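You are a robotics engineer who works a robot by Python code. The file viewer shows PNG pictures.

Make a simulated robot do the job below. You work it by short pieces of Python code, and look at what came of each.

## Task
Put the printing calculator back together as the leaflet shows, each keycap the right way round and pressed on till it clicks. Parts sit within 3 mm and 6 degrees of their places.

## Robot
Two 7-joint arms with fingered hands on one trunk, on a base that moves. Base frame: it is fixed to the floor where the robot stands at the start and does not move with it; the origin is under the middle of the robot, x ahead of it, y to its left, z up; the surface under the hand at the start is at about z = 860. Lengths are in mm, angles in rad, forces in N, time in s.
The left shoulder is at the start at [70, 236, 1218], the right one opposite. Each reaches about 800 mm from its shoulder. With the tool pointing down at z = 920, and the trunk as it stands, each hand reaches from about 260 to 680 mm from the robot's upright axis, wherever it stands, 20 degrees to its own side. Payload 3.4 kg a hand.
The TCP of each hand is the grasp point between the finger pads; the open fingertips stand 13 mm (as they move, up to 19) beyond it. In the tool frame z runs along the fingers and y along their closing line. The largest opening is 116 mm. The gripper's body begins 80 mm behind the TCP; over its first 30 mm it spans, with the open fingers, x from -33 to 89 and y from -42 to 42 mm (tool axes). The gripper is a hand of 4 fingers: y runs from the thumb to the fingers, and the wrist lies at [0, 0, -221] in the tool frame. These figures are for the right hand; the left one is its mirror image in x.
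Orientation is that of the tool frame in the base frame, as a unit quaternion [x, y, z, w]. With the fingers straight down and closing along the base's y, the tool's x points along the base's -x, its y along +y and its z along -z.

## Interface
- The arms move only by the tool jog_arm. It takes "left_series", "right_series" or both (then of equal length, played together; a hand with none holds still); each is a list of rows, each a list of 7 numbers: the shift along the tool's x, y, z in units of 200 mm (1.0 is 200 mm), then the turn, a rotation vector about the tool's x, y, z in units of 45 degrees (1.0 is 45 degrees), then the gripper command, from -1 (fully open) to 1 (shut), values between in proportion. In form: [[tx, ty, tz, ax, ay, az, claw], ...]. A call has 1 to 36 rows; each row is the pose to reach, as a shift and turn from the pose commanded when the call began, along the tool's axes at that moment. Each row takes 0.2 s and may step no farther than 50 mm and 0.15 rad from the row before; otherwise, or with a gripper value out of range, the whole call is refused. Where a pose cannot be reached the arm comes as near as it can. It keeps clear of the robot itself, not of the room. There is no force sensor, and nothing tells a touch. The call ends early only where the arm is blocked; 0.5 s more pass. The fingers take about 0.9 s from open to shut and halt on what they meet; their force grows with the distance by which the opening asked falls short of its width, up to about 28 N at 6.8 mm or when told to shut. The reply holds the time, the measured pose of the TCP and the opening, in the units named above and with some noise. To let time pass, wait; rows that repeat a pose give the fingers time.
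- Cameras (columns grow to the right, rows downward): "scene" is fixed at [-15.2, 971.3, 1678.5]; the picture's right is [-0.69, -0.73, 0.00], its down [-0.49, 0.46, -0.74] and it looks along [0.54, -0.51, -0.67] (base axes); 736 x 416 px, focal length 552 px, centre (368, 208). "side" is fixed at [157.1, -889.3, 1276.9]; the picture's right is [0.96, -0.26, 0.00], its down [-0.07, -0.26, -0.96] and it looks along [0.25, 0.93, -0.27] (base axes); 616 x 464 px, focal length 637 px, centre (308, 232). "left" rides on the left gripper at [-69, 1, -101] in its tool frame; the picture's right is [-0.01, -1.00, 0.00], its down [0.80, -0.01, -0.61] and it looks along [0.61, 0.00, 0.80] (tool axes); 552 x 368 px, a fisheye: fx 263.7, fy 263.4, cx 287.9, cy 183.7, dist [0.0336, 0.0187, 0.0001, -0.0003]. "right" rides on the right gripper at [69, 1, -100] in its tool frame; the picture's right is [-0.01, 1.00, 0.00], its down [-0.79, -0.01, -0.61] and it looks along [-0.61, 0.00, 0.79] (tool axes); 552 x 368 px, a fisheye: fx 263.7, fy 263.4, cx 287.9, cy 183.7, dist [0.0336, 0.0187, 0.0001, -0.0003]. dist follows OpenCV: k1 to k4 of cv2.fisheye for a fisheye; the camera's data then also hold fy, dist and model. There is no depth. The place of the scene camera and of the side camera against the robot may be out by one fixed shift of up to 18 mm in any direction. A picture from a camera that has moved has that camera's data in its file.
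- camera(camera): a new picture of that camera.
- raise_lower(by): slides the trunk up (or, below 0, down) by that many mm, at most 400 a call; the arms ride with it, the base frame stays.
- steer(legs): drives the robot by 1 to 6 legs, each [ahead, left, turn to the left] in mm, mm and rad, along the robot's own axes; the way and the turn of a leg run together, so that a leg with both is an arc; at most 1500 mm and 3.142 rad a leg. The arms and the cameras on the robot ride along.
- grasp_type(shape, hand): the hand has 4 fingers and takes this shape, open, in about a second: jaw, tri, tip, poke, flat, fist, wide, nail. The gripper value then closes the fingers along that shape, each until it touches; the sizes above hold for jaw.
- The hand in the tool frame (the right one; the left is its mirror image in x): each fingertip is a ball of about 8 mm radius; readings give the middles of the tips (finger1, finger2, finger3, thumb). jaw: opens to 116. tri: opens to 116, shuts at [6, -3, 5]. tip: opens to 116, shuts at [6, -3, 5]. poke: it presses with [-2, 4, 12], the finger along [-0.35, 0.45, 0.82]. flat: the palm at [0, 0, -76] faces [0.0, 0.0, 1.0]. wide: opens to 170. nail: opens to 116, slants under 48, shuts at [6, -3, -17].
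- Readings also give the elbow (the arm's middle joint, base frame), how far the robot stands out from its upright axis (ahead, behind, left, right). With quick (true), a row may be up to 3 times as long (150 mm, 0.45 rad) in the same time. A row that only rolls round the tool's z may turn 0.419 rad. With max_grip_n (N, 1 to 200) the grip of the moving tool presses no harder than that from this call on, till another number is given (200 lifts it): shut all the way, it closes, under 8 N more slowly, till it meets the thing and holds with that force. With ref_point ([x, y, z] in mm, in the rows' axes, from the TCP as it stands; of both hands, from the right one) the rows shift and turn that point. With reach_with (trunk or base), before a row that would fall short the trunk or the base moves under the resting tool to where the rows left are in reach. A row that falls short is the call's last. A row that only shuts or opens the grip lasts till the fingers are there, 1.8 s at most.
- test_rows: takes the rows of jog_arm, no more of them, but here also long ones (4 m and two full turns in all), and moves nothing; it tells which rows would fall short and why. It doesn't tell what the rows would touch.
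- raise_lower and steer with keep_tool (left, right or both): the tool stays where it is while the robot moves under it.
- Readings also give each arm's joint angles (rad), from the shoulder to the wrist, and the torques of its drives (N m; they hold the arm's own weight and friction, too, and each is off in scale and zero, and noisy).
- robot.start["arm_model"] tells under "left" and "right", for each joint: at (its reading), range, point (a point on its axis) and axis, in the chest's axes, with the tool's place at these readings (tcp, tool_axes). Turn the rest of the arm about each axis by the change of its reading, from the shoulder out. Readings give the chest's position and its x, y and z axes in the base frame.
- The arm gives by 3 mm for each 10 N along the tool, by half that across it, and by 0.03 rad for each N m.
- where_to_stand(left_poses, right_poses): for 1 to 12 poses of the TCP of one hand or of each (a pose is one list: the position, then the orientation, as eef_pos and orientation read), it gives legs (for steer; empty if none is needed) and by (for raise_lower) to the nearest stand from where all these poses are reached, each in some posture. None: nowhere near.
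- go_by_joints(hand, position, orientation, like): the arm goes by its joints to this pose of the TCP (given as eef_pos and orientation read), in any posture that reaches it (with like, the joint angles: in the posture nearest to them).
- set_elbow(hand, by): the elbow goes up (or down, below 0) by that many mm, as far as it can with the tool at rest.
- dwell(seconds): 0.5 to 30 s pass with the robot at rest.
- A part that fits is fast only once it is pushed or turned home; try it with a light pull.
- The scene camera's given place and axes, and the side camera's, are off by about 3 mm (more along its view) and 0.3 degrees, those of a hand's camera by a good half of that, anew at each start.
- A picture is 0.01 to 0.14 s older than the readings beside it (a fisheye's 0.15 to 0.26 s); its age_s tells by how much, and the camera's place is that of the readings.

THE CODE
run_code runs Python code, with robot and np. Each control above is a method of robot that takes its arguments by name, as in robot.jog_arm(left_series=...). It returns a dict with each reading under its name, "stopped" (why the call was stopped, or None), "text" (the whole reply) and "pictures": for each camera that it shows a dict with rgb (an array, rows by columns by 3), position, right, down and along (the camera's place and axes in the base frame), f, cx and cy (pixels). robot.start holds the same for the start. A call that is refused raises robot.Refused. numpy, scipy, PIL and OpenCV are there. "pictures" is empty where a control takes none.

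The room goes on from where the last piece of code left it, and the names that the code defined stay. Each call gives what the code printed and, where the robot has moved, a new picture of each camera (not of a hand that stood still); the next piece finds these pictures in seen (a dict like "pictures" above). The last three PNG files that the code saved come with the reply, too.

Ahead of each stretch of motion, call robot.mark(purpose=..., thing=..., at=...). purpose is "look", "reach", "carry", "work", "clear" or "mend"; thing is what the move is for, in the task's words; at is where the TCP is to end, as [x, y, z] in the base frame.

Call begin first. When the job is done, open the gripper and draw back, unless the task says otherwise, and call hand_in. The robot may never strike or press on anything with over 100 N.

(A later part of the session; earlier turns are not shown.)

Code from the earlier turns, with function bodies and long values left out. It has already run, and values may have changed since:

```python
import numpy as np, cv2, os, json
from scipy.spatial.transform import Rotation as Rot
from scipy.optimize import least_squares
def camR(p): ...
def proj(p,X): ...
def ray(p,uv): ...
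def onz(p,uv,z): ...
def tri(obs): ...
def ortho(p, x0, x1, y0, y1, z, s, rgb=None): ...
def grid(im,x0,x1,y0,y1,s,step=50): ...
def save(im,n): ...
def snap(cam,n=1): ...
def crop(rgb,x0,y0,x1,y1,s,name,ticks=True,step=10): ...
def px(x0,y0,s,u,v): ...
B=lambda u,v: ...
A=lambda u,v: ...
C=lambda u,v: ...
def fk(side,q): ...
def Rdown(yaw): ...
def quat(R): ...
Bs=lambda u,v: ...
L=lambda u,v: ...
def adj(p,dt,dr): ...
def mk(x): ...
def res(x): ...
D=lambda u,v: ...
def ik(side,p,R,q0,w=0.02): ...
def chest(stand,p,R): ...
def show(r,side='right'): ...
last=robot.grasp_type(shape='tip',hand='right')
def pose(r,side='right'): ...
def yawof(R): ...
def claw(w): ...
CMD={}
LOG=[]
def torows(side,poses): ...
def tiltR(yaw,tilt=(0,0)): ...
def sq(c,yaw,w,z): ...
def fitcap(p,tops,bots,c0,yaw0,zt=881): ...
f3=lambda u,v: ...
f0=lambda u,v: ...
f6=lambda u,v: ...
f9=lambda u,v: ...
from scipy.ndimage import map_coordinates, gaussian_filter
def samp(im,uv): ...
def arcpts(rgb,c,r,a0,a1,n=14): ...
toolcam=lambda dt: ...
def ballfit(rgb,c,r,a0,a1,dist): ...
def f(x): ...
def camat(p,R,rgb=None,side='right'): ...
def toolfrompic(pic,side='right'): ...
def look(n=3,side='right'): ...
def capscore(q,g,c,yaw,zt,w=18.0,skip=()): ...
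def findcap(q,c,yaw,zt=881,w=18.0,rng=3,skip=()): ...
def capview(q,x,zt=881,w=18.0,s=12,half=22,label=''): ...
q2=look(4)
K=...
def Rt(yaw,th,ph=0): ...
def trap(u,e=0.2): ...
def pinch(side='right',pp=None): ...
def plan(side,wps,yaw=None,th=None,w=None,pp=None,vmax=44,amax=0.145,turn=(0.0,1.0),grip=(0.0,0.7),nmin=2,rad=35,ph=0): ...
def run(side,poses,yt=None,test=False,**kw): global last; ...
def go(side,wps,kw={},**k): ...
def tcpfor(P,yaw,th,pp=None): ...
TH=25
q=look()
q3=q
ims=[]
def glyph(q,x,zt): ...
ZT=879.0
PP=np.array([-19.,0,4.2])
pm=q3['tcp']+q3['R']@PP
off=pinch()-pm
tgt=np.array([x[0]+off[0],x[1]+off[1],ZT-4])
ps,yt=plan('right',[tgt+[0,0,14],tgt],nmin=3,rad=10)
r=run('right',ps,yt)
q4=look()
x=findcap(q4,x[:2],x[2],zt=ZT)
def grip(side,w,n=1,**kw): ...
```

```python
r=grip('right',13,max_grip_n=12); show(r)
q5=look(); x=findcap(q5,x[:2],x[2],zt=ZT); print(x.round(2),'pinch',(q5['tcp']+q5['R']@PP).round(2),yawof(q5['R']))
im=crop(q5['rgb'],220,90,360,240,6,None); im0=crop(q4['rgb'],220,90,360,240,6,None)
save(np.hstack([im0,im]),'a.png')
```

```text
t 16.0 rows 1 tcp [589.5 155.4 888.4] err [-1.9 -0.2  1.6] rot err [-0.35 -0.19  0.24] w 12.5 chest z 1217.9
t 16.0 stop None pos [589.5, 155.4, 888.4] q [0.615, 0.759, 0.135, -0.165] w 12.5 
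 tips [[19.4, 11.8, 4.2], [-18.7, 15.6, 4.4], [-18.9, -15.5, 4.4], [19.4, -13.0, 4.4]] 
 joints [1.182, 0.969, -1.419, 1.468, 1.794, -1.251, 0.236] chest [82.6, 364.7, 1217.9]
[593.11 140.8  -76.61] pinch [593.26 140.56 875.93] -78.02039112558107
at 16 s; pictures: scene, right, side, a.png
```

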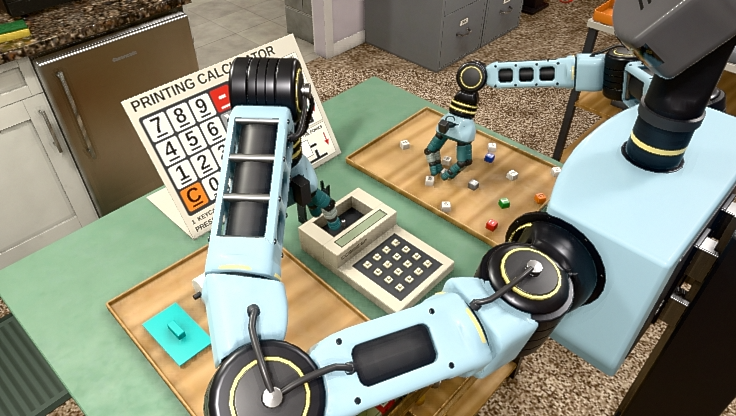

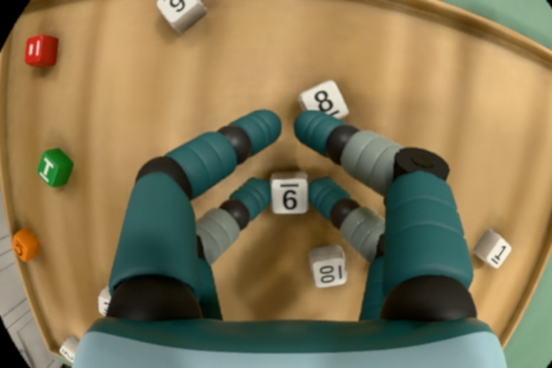

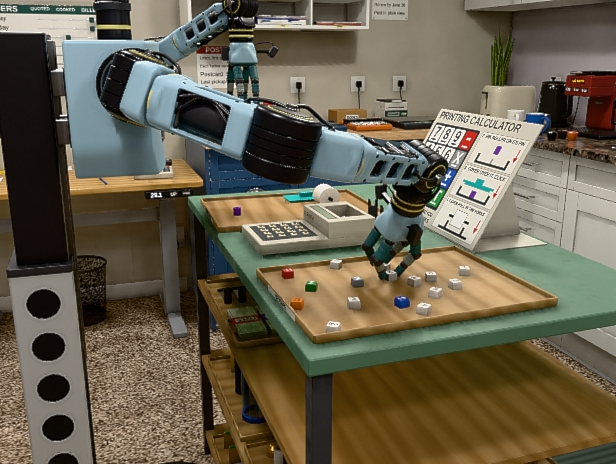

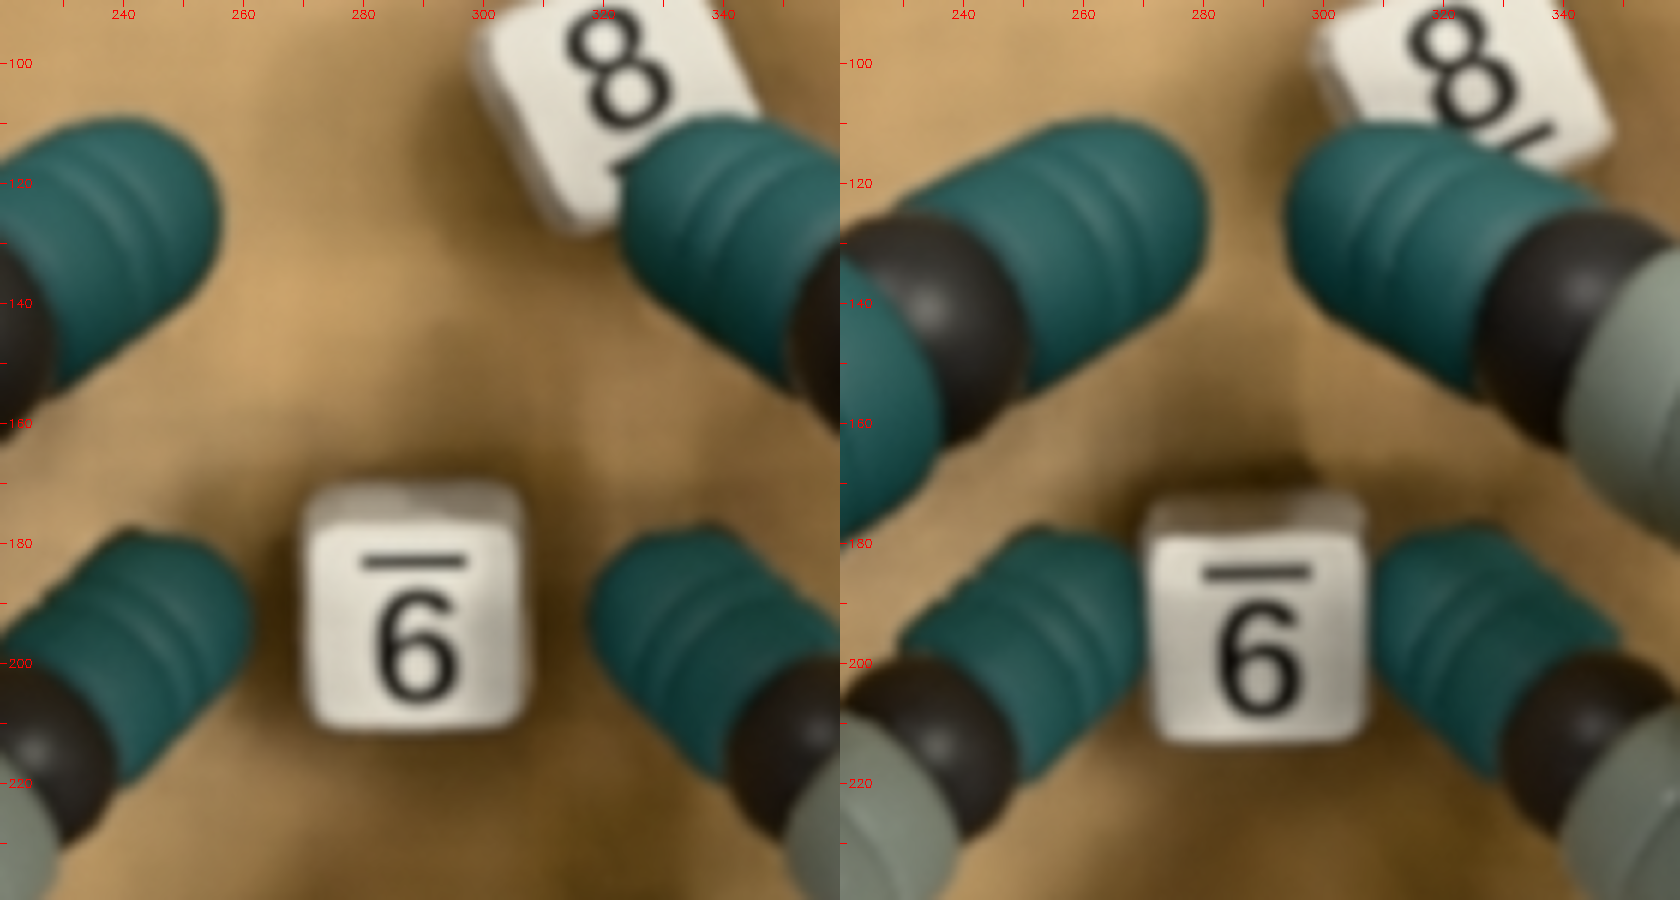

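```python
r=robot.camera(camera='right'); pn=r['pictures']['right']; print(r['taken'],{k:v for k,v in pn.items() if k!='rgb'})
def shift(a,b,c,h=14):
    A_=cv2.resize(np.asarray(a,np.float32)[c[1]-h:c[1]+h,c[0]-h:c[0]+h].mean(2),None,fx=10,fy=10,interpolation=cv2.INTER_CUBIC)
    B_=cv2.resize(np.asarray(b,np.float32)[c[1]-h-6:c[1]+h+6,c[0]-h-6:c[0]+h+6].mean(2),None,fx=10,fy=10,interpolation=cv2.INTER_CUBIC)
    m=cv2.matchTemplate(B_,A_,cv2.TM_CCOEFF_NORMED); i,j=np.unravel_index(m.argmax(),m.shape); return (j-60)/10,(i-60)/10
for c in [(55,167),(42,50),(328,267),(492,248),(289,194)]:
    print(c,'q4->q5',shift(q4['rgb'],q5['rgb'],c),'q5->seen',shift(q5['rgb'],seen['right']['rgb'],c),'q5->new',shift(q5['rgb'],pn['rgb'],c))
save(np.hstack([crop(seen['right']['rgb'],220,90,360,240,6,None),crop(pn['rgb'],220,90,360,240,6,None)]),'a.png')
```

```text
{'position': array([ 586.6,  175.7, 1007.7]), 'right': array([ 0.9798,  0.1997, -0.002 ]), 'down': array([ 0.1953, -0.9559,  0.2196]), 'along': array([ 0.0419, -0.2156, -0.9756]), 'f': 263.7, 'cx': 287.9, 'cy': 183.7, 'fy': 263.4, 'dist': array([ 0.0336,  0.0187,  0.0001, -0.0003]), 'model': 'fisheye', 'age_s': 0.185}
(55, 167) q4->q5 (np.float64(-3.6), np.float64(1.4)) q5->seen (np.float64(0.0), np.float64(0.0)) q5->new (np.float64(0.0), np.float64(0.0))
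(42, 50) q4->q5 (np.float64(-4.1), np.float64(-0.4)) q5->seen (np.float64(0.0), np.float64(0.0)) q5->new (np.float64(0.0), np.float64(0.0))
(328, 267) q4->q5 (np.float64(0.7), np.float64(2.8)) q5->seen (np.float64(0.0), np.float64(0.0)) q5->new (np.float64(0.0), np.float64(0.0))
(492, 248) q4->q5 (np.float64(2.2), np.float64(1.6)) q5->seen (np.float64(0.0), np.float64(0.0)) q5->new (np.float64(0.0), np.float64(0.0))
(289, 194) q4->q5 (np.float64(0.4), np.float64(2.0)) q5->seen (np.float64(0.0), np.float64(0.0)) q5->new (np.float64(0.0), np.float64(0.0))
at 16 s; pictures: a.png
```

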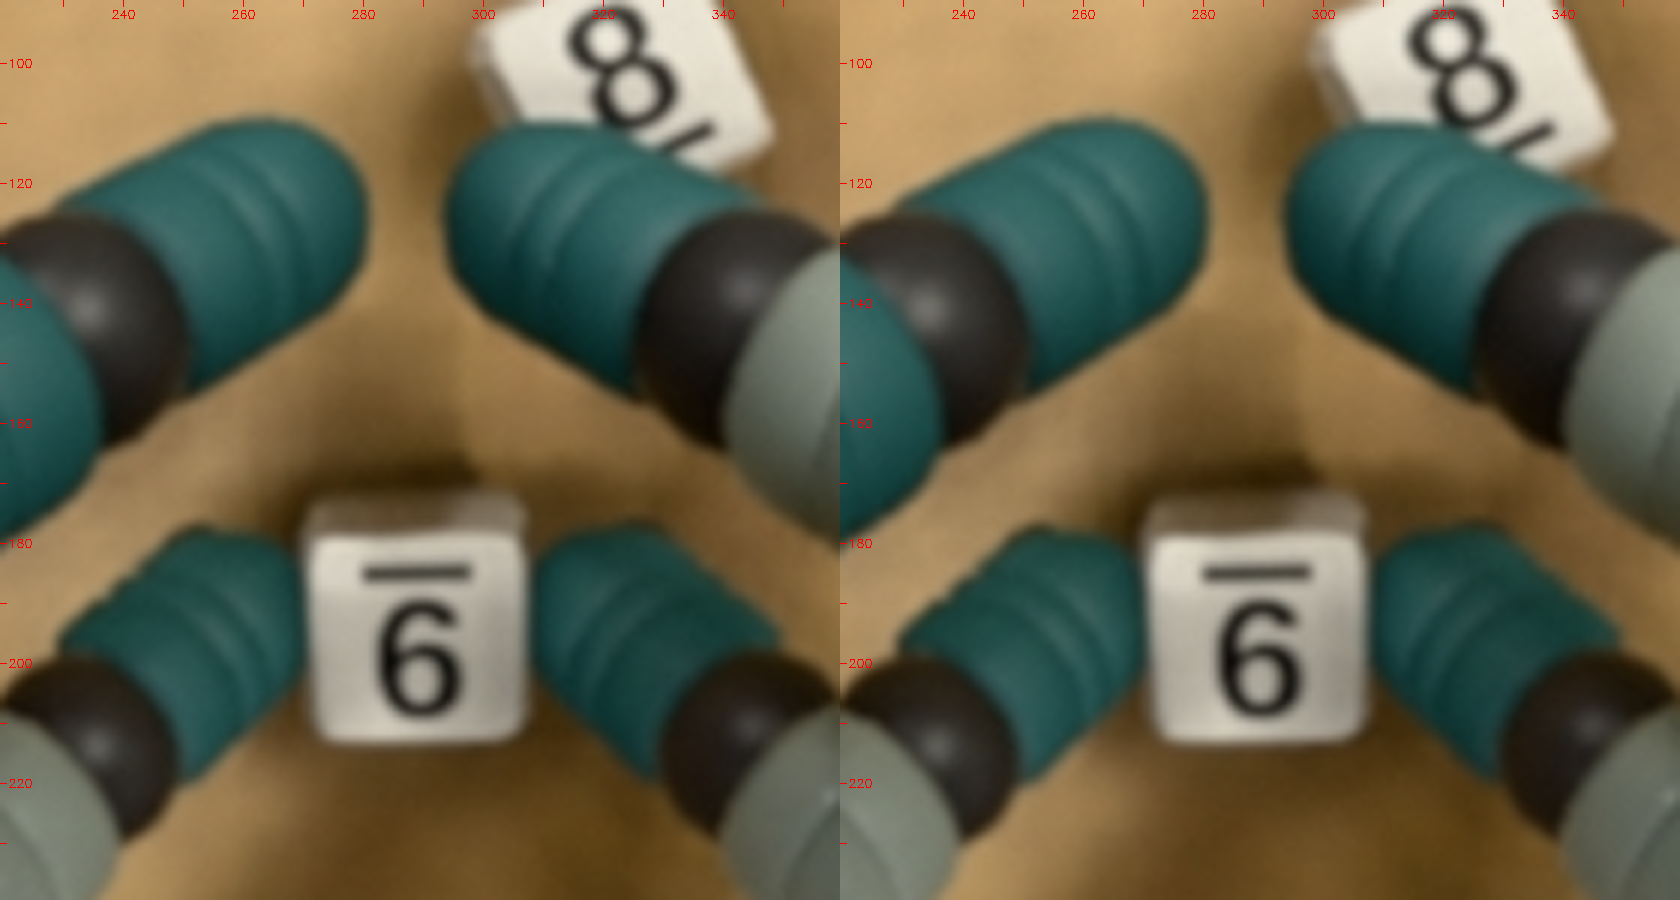

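```python
r=grip('right',0,max_grip_n=12); show(r)
q6=look(2)
def hold(ps,n=1): return ps+[ps[-1]]*n
robot.mark(purpose='carry',thing='keycap 9',at=tcpfor((505,427,905),3.6,TH))
ps,yt=plan('right',[pinch()+[0,0,30]],nmin=3)
r=run('right',hold(ps),yt); show(r)
q7=look(2)
save(np.hstack([crop(q6['rgb'],220,90,360,240,6,None),crop(q7['rgb'],220,90,360,240,6,None)]),'a.png')
```

```text
t 17.3 rows 1 tcp [589.4 155.7 888. ] err [-2.   0.1  1.2] rot err [-0.35 -0.19  0.24] w 5.7 chest z 1217.8
t 17.3 stop None pos [589.4, 155.7, 888.0] q [0.615, 0.759, 0.135, -0.165] w 5.7 
 tips [[18.9, 5.0, 2.9], [-19.0, 15.0, 4.6], [-18.5, -14.9, 3.4], [19.3, -5.1, 3.5]] 
 joints [1.182, 0.967, -1.419, 1.468, 1.794, -1.251, 0.236] chest [82.7, 364.7, 1217.8]
t 19.4 rows 4 tcp [592.  155.7 917.7] err [0.6 0.1 0.9] rot err [-0.09 -0.22  0.15] w 5.7 chest z 1217.8
t 19.4 stop None pos [592.0, 155.7, 917.7] q [0.615, 0.758, 0.137, -0.166] w 5.7 
 tips [[18.9, 5.0, 2.9], [-19.0, 15.0, 4.6], [-18.5, -14.9, 3.4], [19.5, -6.5, 3.0]] 
 joints [1.222, 0.99, -1.389, 1.506, 1.806, -1.307, 0.271] chest [83.2, 364.5, 1217.8]
at 20 s; pictures: scene, right, side, a.png
```

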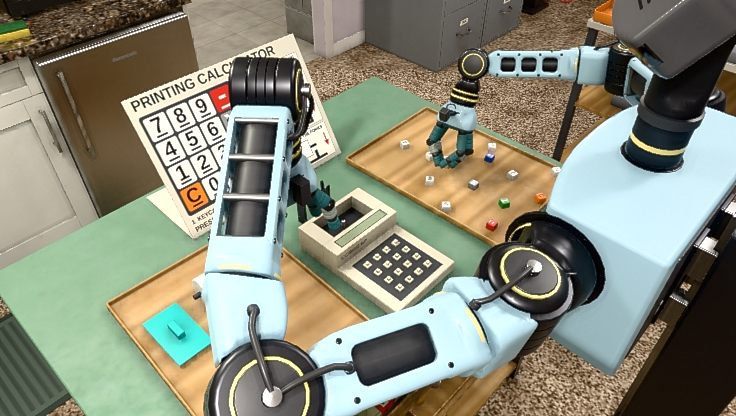

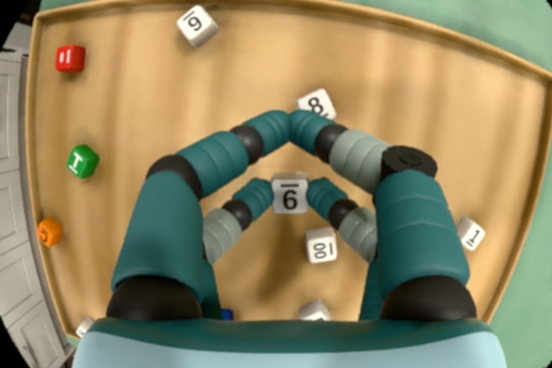

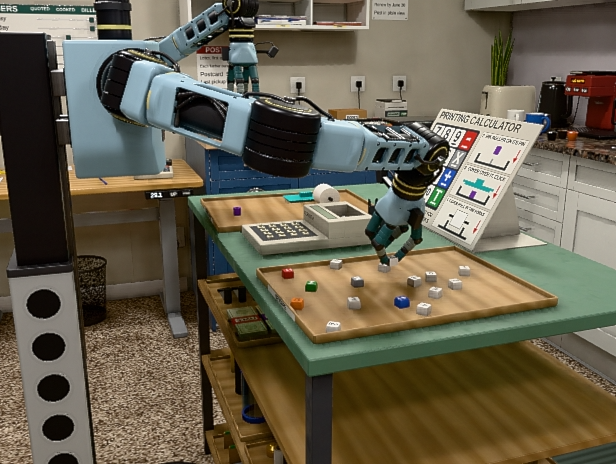

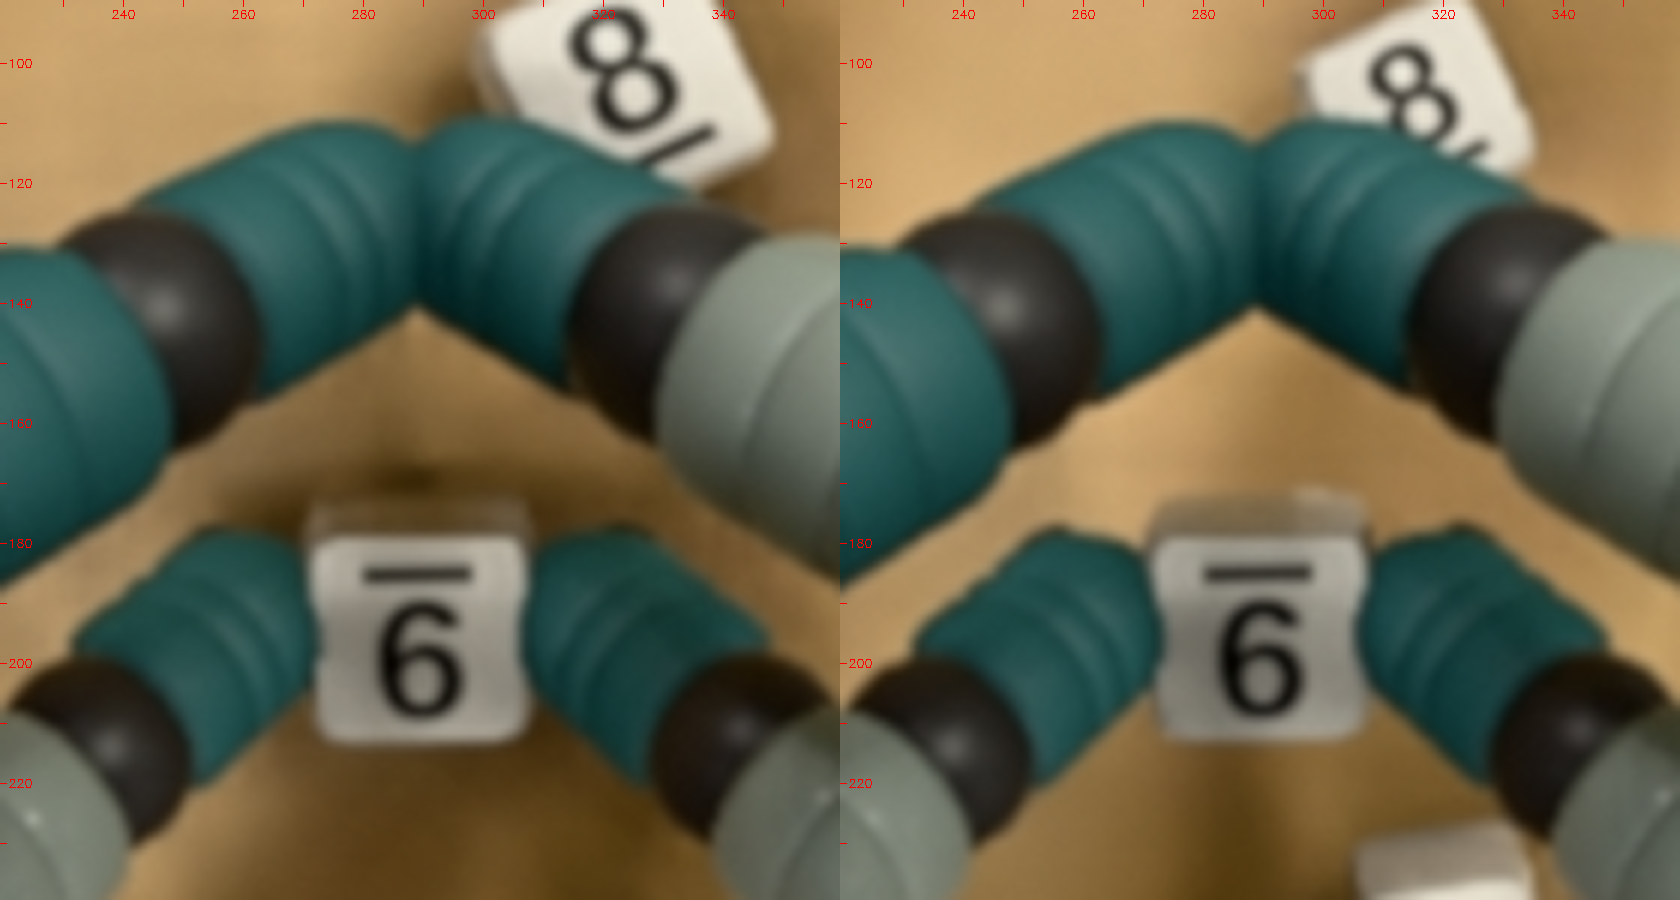

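```python
KP=dict(c=np.array([458.2,437.7]),yaw=3.55,pitch=27.0,z=889.5)
LAY=[['7','8','9','-'],['4','5','6','X'],['1','2','3','+'],['C','0','00','T']]
RC={k:(r,c) for r,row in enumerate(LAY) for c,k in enumerate(row)}
def seat(k,kp=None):
    kp=kp or KP; r,c=RC[k] if isinstance(k,str) else k; a=np.radians(kp['yaw']); R=np.array([[np.cos(a),-np.sin(a)],[np.sin(a),np.cos(a)]])
    return kp['c']+R@np.array([1.5-r,1.5-c])*kp['pitch']
x=findcap(q5,(593,140.8),-77,zt=ZT); dyaw=x[2]-yawof(q5['R']); print(dyaw)
s=seat('9'); p0=pinch()
r=go('right',[[p0[0]-10,p0[1]+30,950],[s[0]-5,s[1]-25,950],[s[0],s[1],919]],yaw=3.55-1.0,th=TH,turn=(0,0.9)) 
c=CMD['right']; r=run('right',[(c['p'],c['R'],c['c'])])
q8=look(4); print(q8['tcp']+q8['R']@PP)
box=(385,545,360,520); save(grid(ortho(q8,*box,891,7),*box,7,step=20),'a.png')
crop(snap('side',3)['rgb'],240,190,340,255,10,'b.png')
```

```text
1.4291962827793157
t 26.4 rows 13 tcp [483.9 425.4 931.3] err [-0.1 -0.6  0.5] rot err [-0.02  0.18  0.03] w 5.7 chest z 1219.2
t 27.0 rows 1 tcp [483.3 425.9 930.7] err [-0.7 -0.1 -0.1] rot err [-0.02  0.18  0.03] w 5.7 chest z 1219.2
[498.92055187 426.59291323 918.29713536]
at 27 s; pictures: scene, right, side, a.png, b.png
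```

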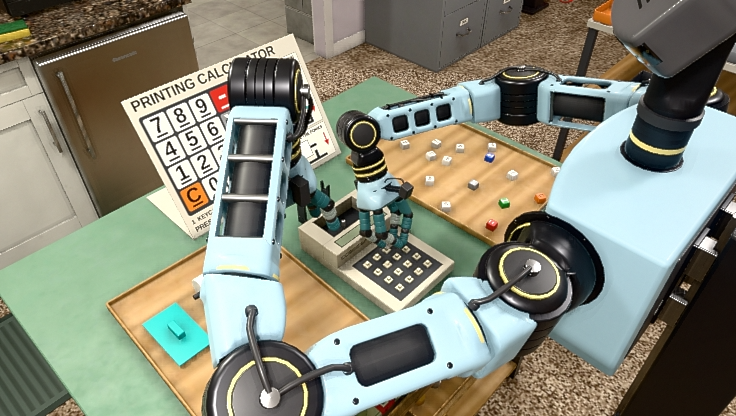

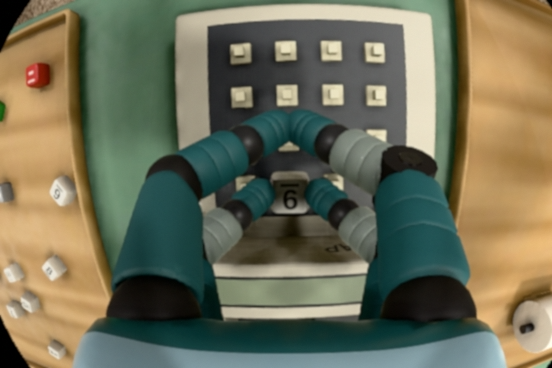

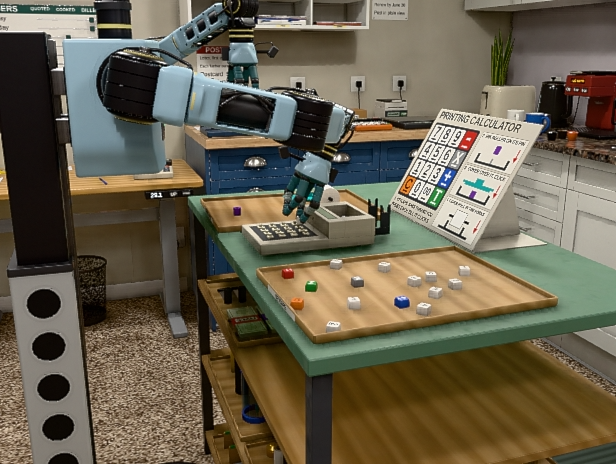

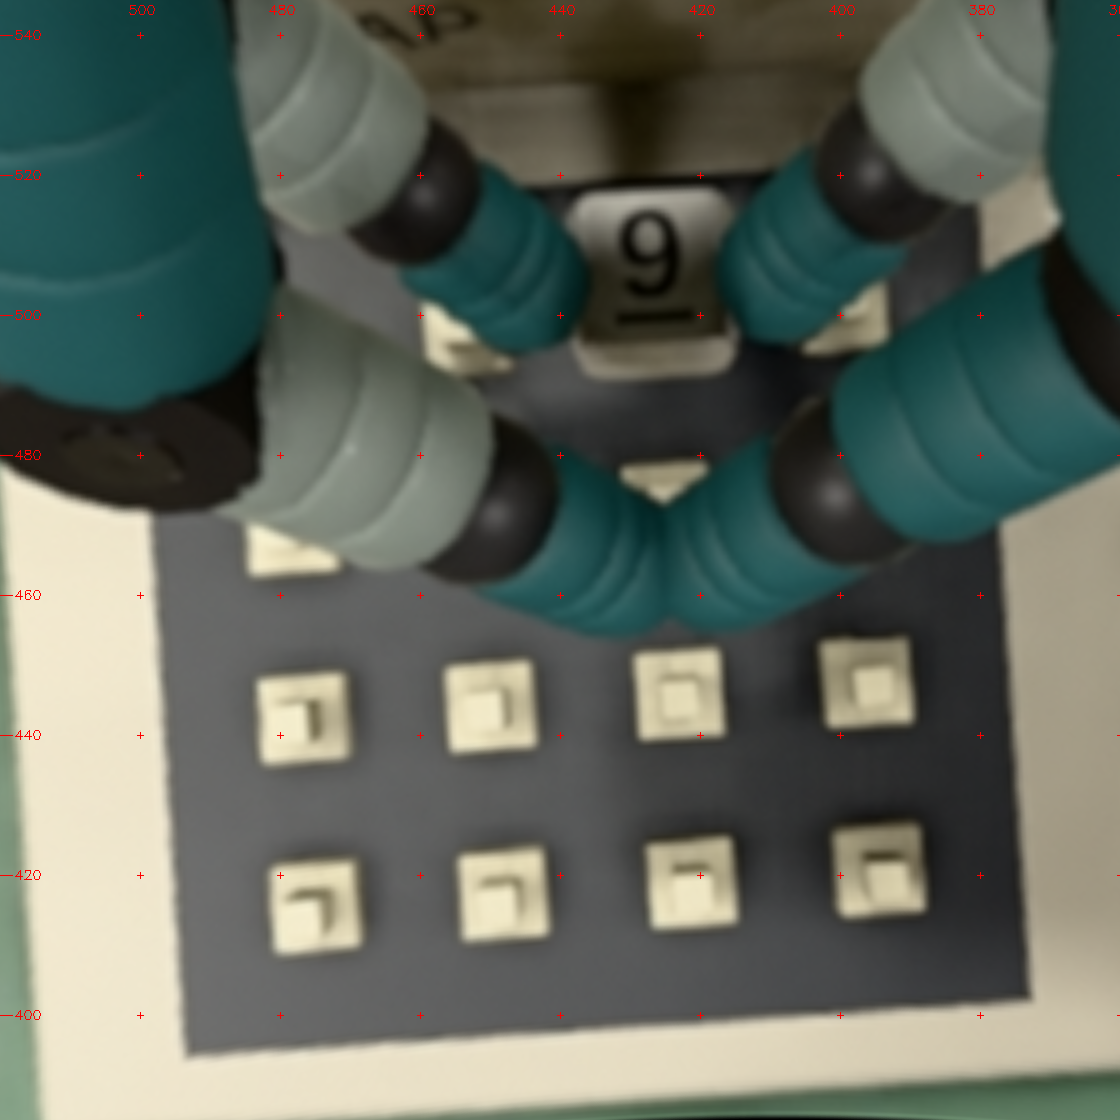

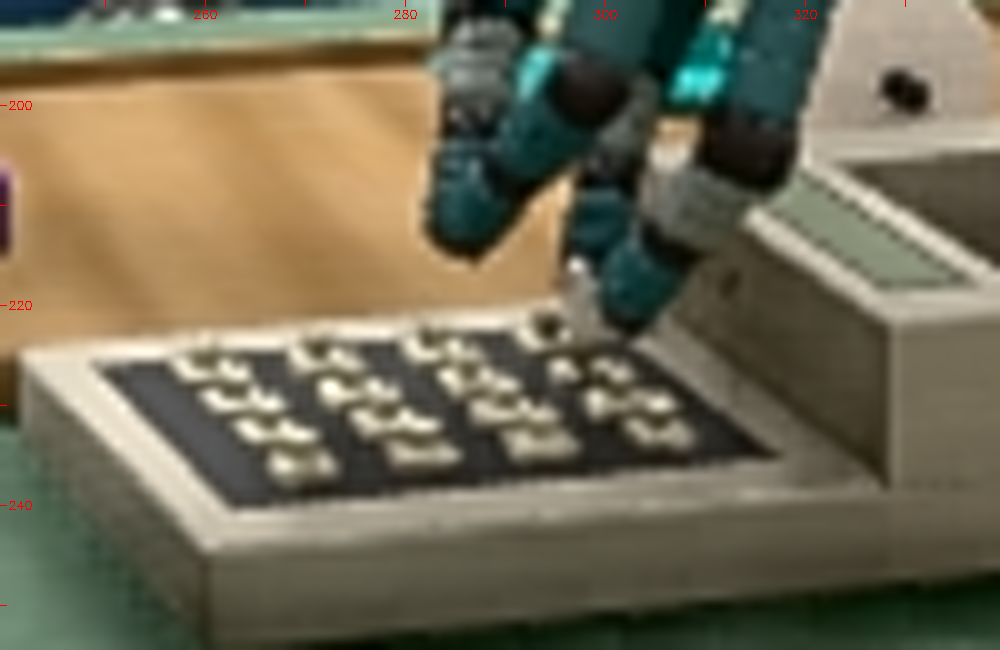

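```python
PLACED=set()
def rot2(a): a=np.radians(a); return np.array([[np.cos(a),-np.sin(a)],[np.sin(a),np.cos(a)]])
def edge(q,P,n,z,half=2.0,sign=-1):
    """offset along n of the brightness step at P (plane z); sign -1: bright inside, dark outside"""
    t=np.arange(-half-1,half+1.01,0.1); X=P+np.outer(t,n); uv=proj(q,np.c_[X,np.full(len(t),z)])
    if uv[:,0].min()<3 or uv[:,0].max()>548 or uv[:,1].min()<3 or uv[:,1].max()>364: return None
    v=np.stack([map_coordinates(q['co'][k],[uv[:,1],uv[:,0]],order=3,prefilter=False) for k in range(3)],1)
    g=v.mean(1); d=np.gradient(gaussian_filter(g,2))*sign; d2=d[10:-10]; i=np.argmax(d2)+10
    lo=max(i-12,0); hi=min(i+12,len(t)-1); w=np.clip(d[lo:hi+1]-0.4*d[i],0,None)
    if w.sum()<=0: return None
    ti=(w*t[lo:hi+1]).sum()/w.sum(); a,b=(v[lo],v[hi]) if sign<0 else (v[hi],v[lo])
    return ti,a,b
from scipy.ndimage import spline_filter
def prep(q):
    if 'co' not in q: q['co']=[spline_filter(q['rgb'][...,k].astype(float)) for k in range(3)]
GEO=dict(base=6.5,pad=60.7,dzp=-0.5)
def fitpad(q,kp=None,free=False,draw=None,skip=()):
    prep(q); kp=dict(kp or KP); geo=dict(GEO)
    for it,half in enumerate((3.0,1.5,1.0)):
        R=rot2(kp['yaw']); E=[]
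        for k,(r,c) in RC.items():
            if k in PLACED or k in skip: continue
            loc=np.array([1.5-r,1.5-c])*kp['pitch']
            for nv in [(1,0),(0,1),(-1,0),(0,-1)]:
                nv=np.array(nv,float); tv=np.array([-nv[1],nv[0]])
                for t in(-4,-2,0,2,4):
                    P=kp['c']+R@(loc+nv*geo['base']+tv*t); e=edge(q,P,R@nv,kp['z'],half,-1)
                    if e is None: continue
                    ti,a,b=e
                    if a[0]>a[2]*1.08 and a.mean()>1.6*b.mean() and a.mean()>70 and abs(b[1]-b[0])<0.2*b.mean()+3 and abs(a[1]-a[0])<.12*a[0]:
                        E.append((proj(q,[*(P+R@nv*ti),kp['z']])[0],nv,loc@nv,0))
        for nv in [(1,0),(0,1),(-1,0),(0,-1)]:
            nv=np.array(nv,float); tv=np.array([-nv[1],nv[0]])
            for t in np.arange(-57,58,3):
                P=kp['c']+R@(nv*geo['pad']+tv*t); z=kp['z']+geo['dzp']; e=edge(q,P,R@nv,z,half,1)
                if e is None: continue
                ti,a,b=e
                if a[0]>a[2]*1.08 and a.mean()>1.5*b.mean() and a.mean()>60 and abs(b[1]-b[0])<0.2*b.mean()+3 and a[0]>a[1]:
                    E.append((proj(q,[*(P+R@nv*ti),z])[0],nv,0,1))
        U=np.array([e[0] for e in E]); N=np.array([e[1] for e in E]); L0=np.array([e[2] for e in E]); Ty=np.array([e[3] for e in E]); D=ray(q,U); o_=q['position']
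        def f(x):
            g=dict(geo)
            if free: g['base'],g['pad']=x[4:6]
            z=x[3]+Ty*g['dzp']; X=o_[:2]+D[:,:2]*((z-o_[2])/D[:,2])[:,None]; loc=(X-x[:2])@rot2(x[2])
            return (loc*N).sum(1)-L0-np.where(Ty==0,g['base'],g['pad'])
        o=least_squares(f,[*kp['c'],kp['yaw'],kp['z']]+([geo['base'],geo['pad']] if free else []),loss='cauchy',f_scale=0.25)
        kp['c'],kp['yaw'],kp['z']=o.x[:2],o.x[2],o.x[3]
        if free: geo['base'],geo['pad']=o.x[4:6]
    ok=np.abs(o.fun)<0.5
    kp['n']=(int(ok[Ty==0].sum()),int(ok[Ty==1].sum()),len(ok)); kp['rms']=float(np.sqrt(np.mean(o.fun[ok]**2))); kp['geo']=geo; kp['U']=U[ok]
    return kp
def kps(kp): return 'c %s yaw %.2f z %.2f n %s rms %.2f'%(kp['c'].round(2),kp['yaw'],kp['z'],kp['n'],kp['rms'])
kp=fitpad(q8,free=True); print(kps(kp),kp['geo'])
im=crop(q8['rgb'],190,5,430,230,5,None)
for u in kp['U']: cv2.circle(im,tuple(((u-[190,5]+.5)*5-.5).round().astype(int).tolist()),1,(255,0,0),-1)
save(im,'a.png')
def wire(q,im,x0,y0,s,P,col=(255,0,0)):
    P=np.array(P); Q=np.concatenate([np.linspace(P[i],P[(i+1)%len(P)],8) for i in range(len(P))])
    cv2.polylines(im,[((proj(q,Q)-[x0,y0]+.5)*s-.5).round().astype(np.int32)],True,col,1)
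ims=[]
for qq in(q5,q7,q8):
    pm=qq['tcp']+qq['R']@PP; zt=pm[2]+3; yw=yawof(qq['R'])+1.2
    x=findcap(qq,pm[:2],yw,zt=zt,w=17.7,rng=1); print('cap-pinch in tool yaw frame',((x[:2]-pm[:2])@rot2(yawof(qq['R']))).round(2),round(x[2]-yawof(qq['R']),2))
    im=crop(qq['rgb'],262,162,316,222,9,None); wire(qq,im,262,162,9,sq(x[:2],x[2],17.7,zt)); wire(qq,im,262,162,9,sq(x[:2],x[2],19.3,zt-15),(0,255,0)); ims.append(im)
save(np.hstack(ims),'b.png')
```

```text
c [458.42 437.3 ] yaw 3.70 z 890.72 n (185, 97, 285) rms 0.12 {'base': np.float64(6.174574346172202), 'pad': np.float64(60.83398874399238), 'dzp': -0.5}
cap-pinch in tool yaw frame [-0.21 -0.16] 0.34
cap-pinch in tool yaw frame [-0.15  0.04] -0.38
cap-pinch in tool yaw frame [-0.14 -0.23] -0.37
at 27 s; pictures: a.png, b.png
```

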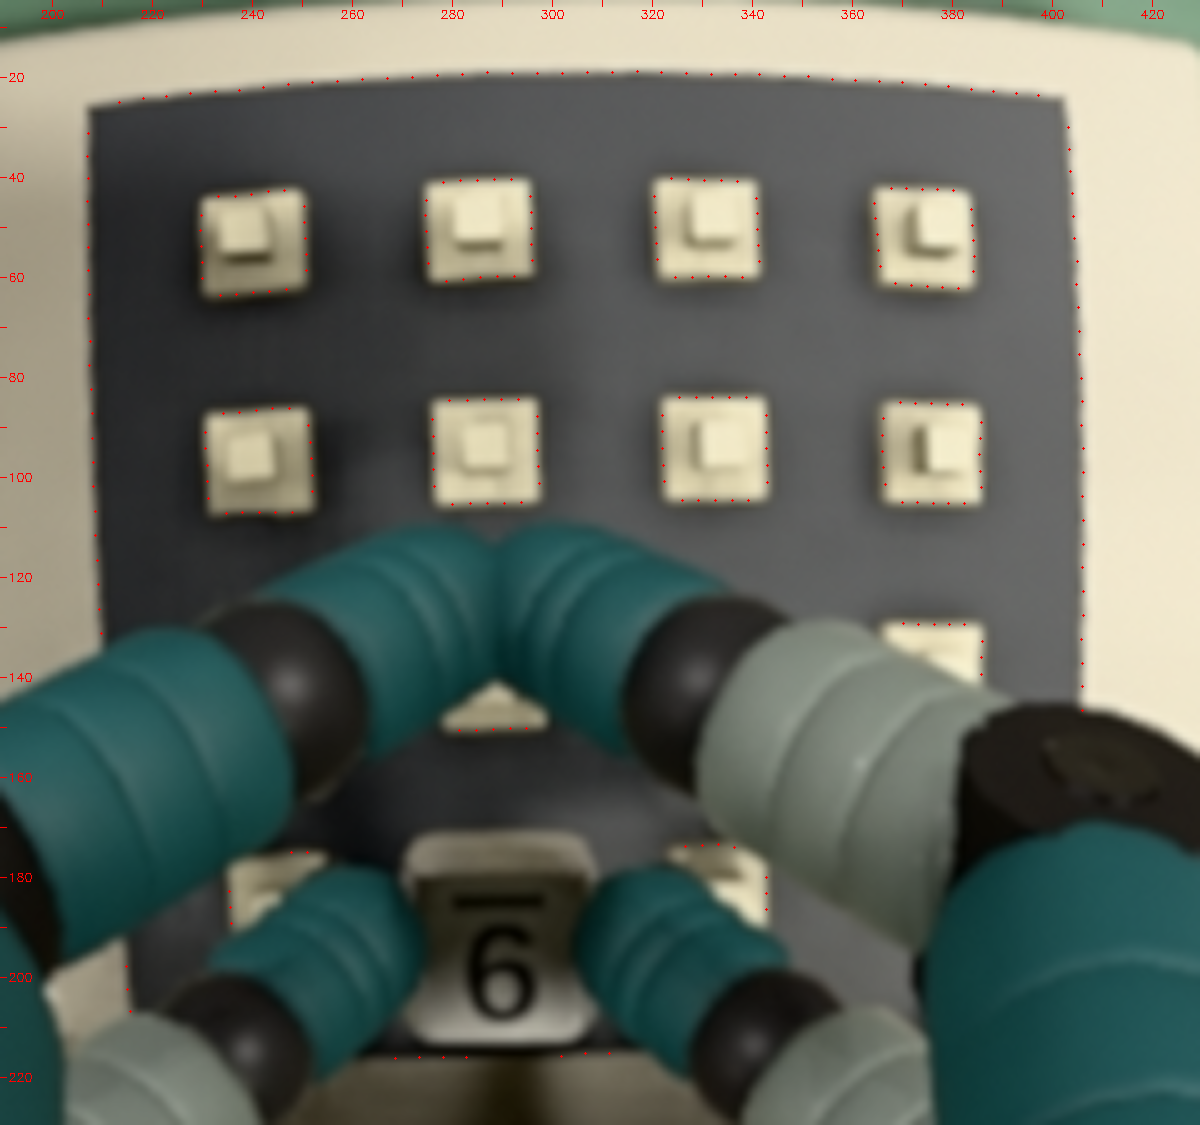

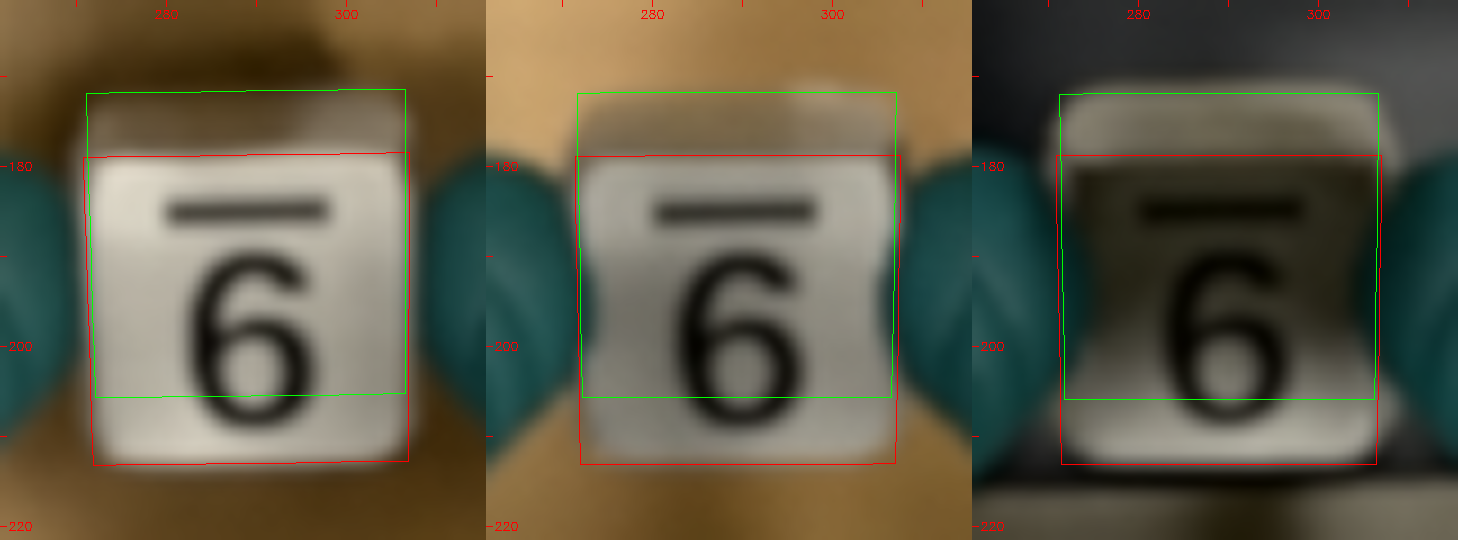

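```python
GEO.update(base=6.2,pad=60.83)
KP.update(c=kp['c'].copy(),yaw=kp['yaw'],z=kp['z'])
def status(k,q=None,delta=3.0,off=(-0.2,-0.1)):
    q=q or look(3); kp=fitpad(q); pm=q['tcp']+q['R']@PP; cc=pm[:2]+rot2(yawof(q['R']))@np.array(off)
    e=seat(k,kp)-cc
    print(kps(kp),'| need xy',e.round(2),'pinch over base %.2f'%(pm[2]-kp['z']),'tool yaw-pad %.2f'%(yawof(q['R'])-kp['yaw']),'cmd z %.2f'%pinch()[2])
    return q,kp,e,pm[2]-kp['z']
def step(side,d,n=2,h=1,dyaw=0,**kw):
    c=CMD[side]; ps,yt=plan(side,[pinch(side)+np.array(d,float)],nmin=n,yaw=c['yaw']+dyaw if dyaw else None)
    return run(side,hold(ps,h),yt,**kw)
q,kp,e,h=status('9',q8)
r=step('right',[e[0],e[1],-8],dyaw=0.4)
q9,kp,e,h=status('9')
crop(q9['rgb'],220,100,360,240,7,'a.png')
```

```text
c [458.42 437.3 ] yaw 3.70 z 890.71 n (185, 97, 285) rms 0.12 | need xy [ 0.98 -0.05] pinch over base 27.58 tool yaw-pad -1.11 cmd z 919.00
t 27.8 rows 3 tcp [485.  425.5 923.7] err [-0.  -0.4  0.9] rot err [-0.17  0.18  0.02] w 5.7 chest z 1219.2
c [458.87 437.16] yaw 3.65 z 890.11 n (186, 92, 282) rms 0.13 | need xy [-0.14  0.09] pinch over base 21.04 tool yaw-pad -0.68 cmd z 911.00
at 28 s; pictures: scene, right, side, a.png
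```

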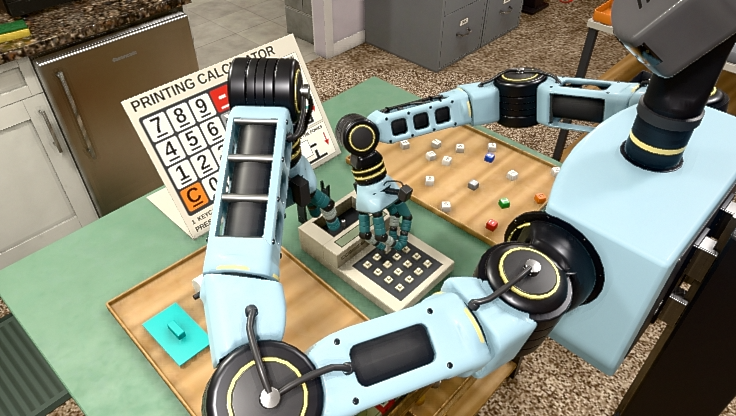

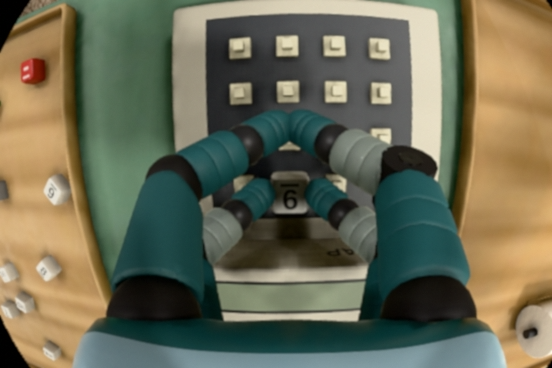

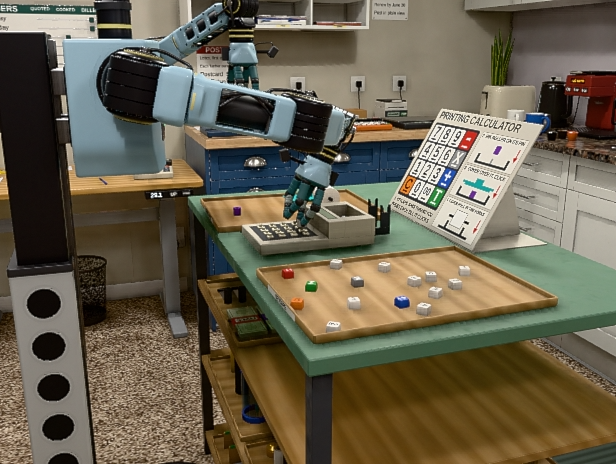

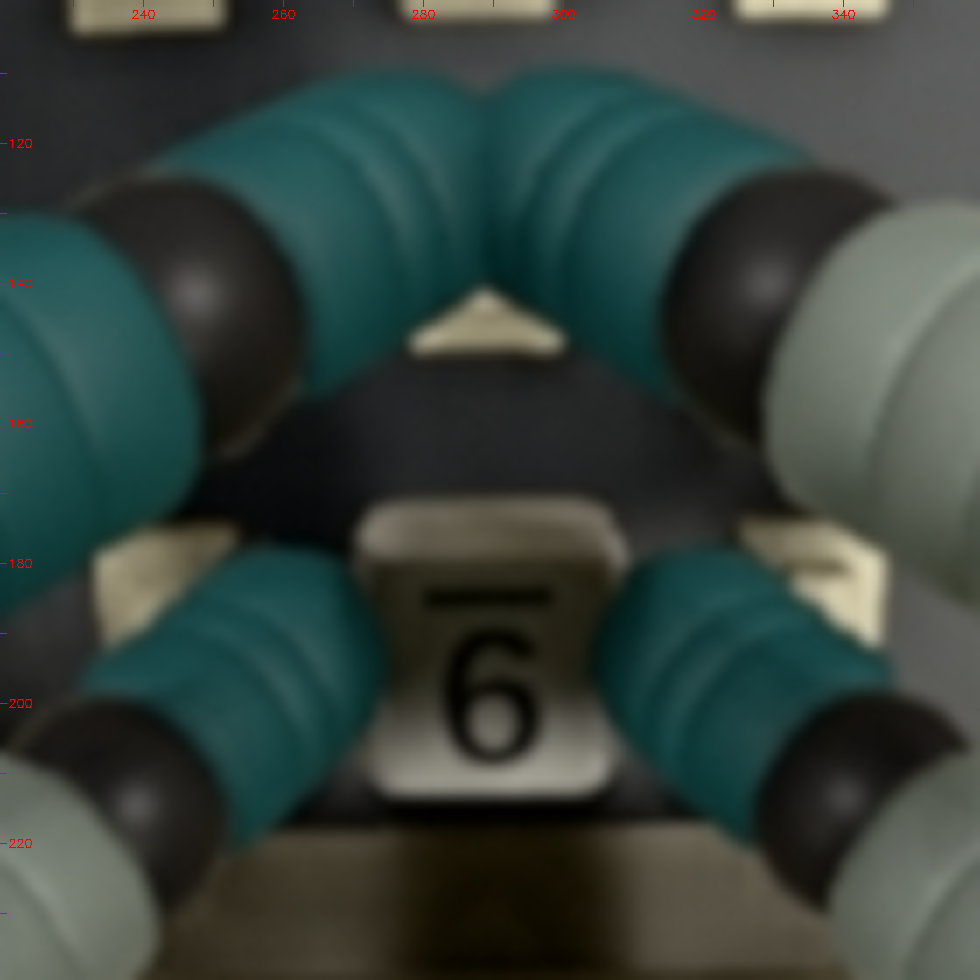

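```python
def capshift(a,b): return shift(a['rgb'],b['rgb'],(289,196),h=11)
robot.mark(purpose='work',thing='keycap 9',at=tcpfor([*seat('9'),901],3,TH))
r=step('right',[0,0,-7],h=2); print(r['right_fingertips'],r['right_joint torques'])
q10,kp,e,h=status('9'); print(capshift(q9,q10))
r=step('right',[0,0,-3],n=1,h=2); print(r['right_fingertips'],r['right_joint torques'])
q11,kp,e,h=status('9'); print(capshift(q9,q11))
save(np.hstack([crop(qq['rgb'],240,150,340,230,7,None) for qq in(q10,q11)]),'a.png')
```

```text
t 28.8 rows 4 tcp [484.2 425.3 917.4] err [-0.8 -0.6  1.6] rot err [-0.17  0.18  0.02] w 5.7 chest z 1219.2
[[18.9, 5.0, 2.9], [-19.0, 15.0, 4.6], [-18.5, -14.9, 3.4], [19.5, -6.5, 3.0]] [15.25, -0.51, 4.74, 2.47, 0.47, 0.18, 0.17]
c [458.3  436.89] yaw 3.68 z 890.60 n (186, 91, 282) rms 0.15 | need xy [-0.23  0.21] pinch over base 14.57 tool yaw-pad -0.67 cmd z 904.00
(np.float64(0.0), np.float64(0.0))
t 29.5 rows 3 tcp [484.2 425.7 913.6] err [-0.8 -0.2  0.8] rot err [-0.12  0.07  0.24] w 5.7 chest z 1219.2
[[18.9, 5.0, 2.9], [-19.0, 15.0, 4.6], [-18.5, -14.9, 3.4], [19.5, -6.5, 3.0]] [14.61, -0.2, 4.3, 2.78, 0.4, 0.04, 0.15]
c [458.39 437.66] yaw 3.75 z 889.39 n (184, 93, 284) rms 0.14 | need xy [0.32 0.54] pinch over base 11.68 tool yaw-pad -0.64 cmd z 901.00
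(np.float64(0.2), np.float64(0.1))
at 30 s; pictures: scene, right, side, a.png
```

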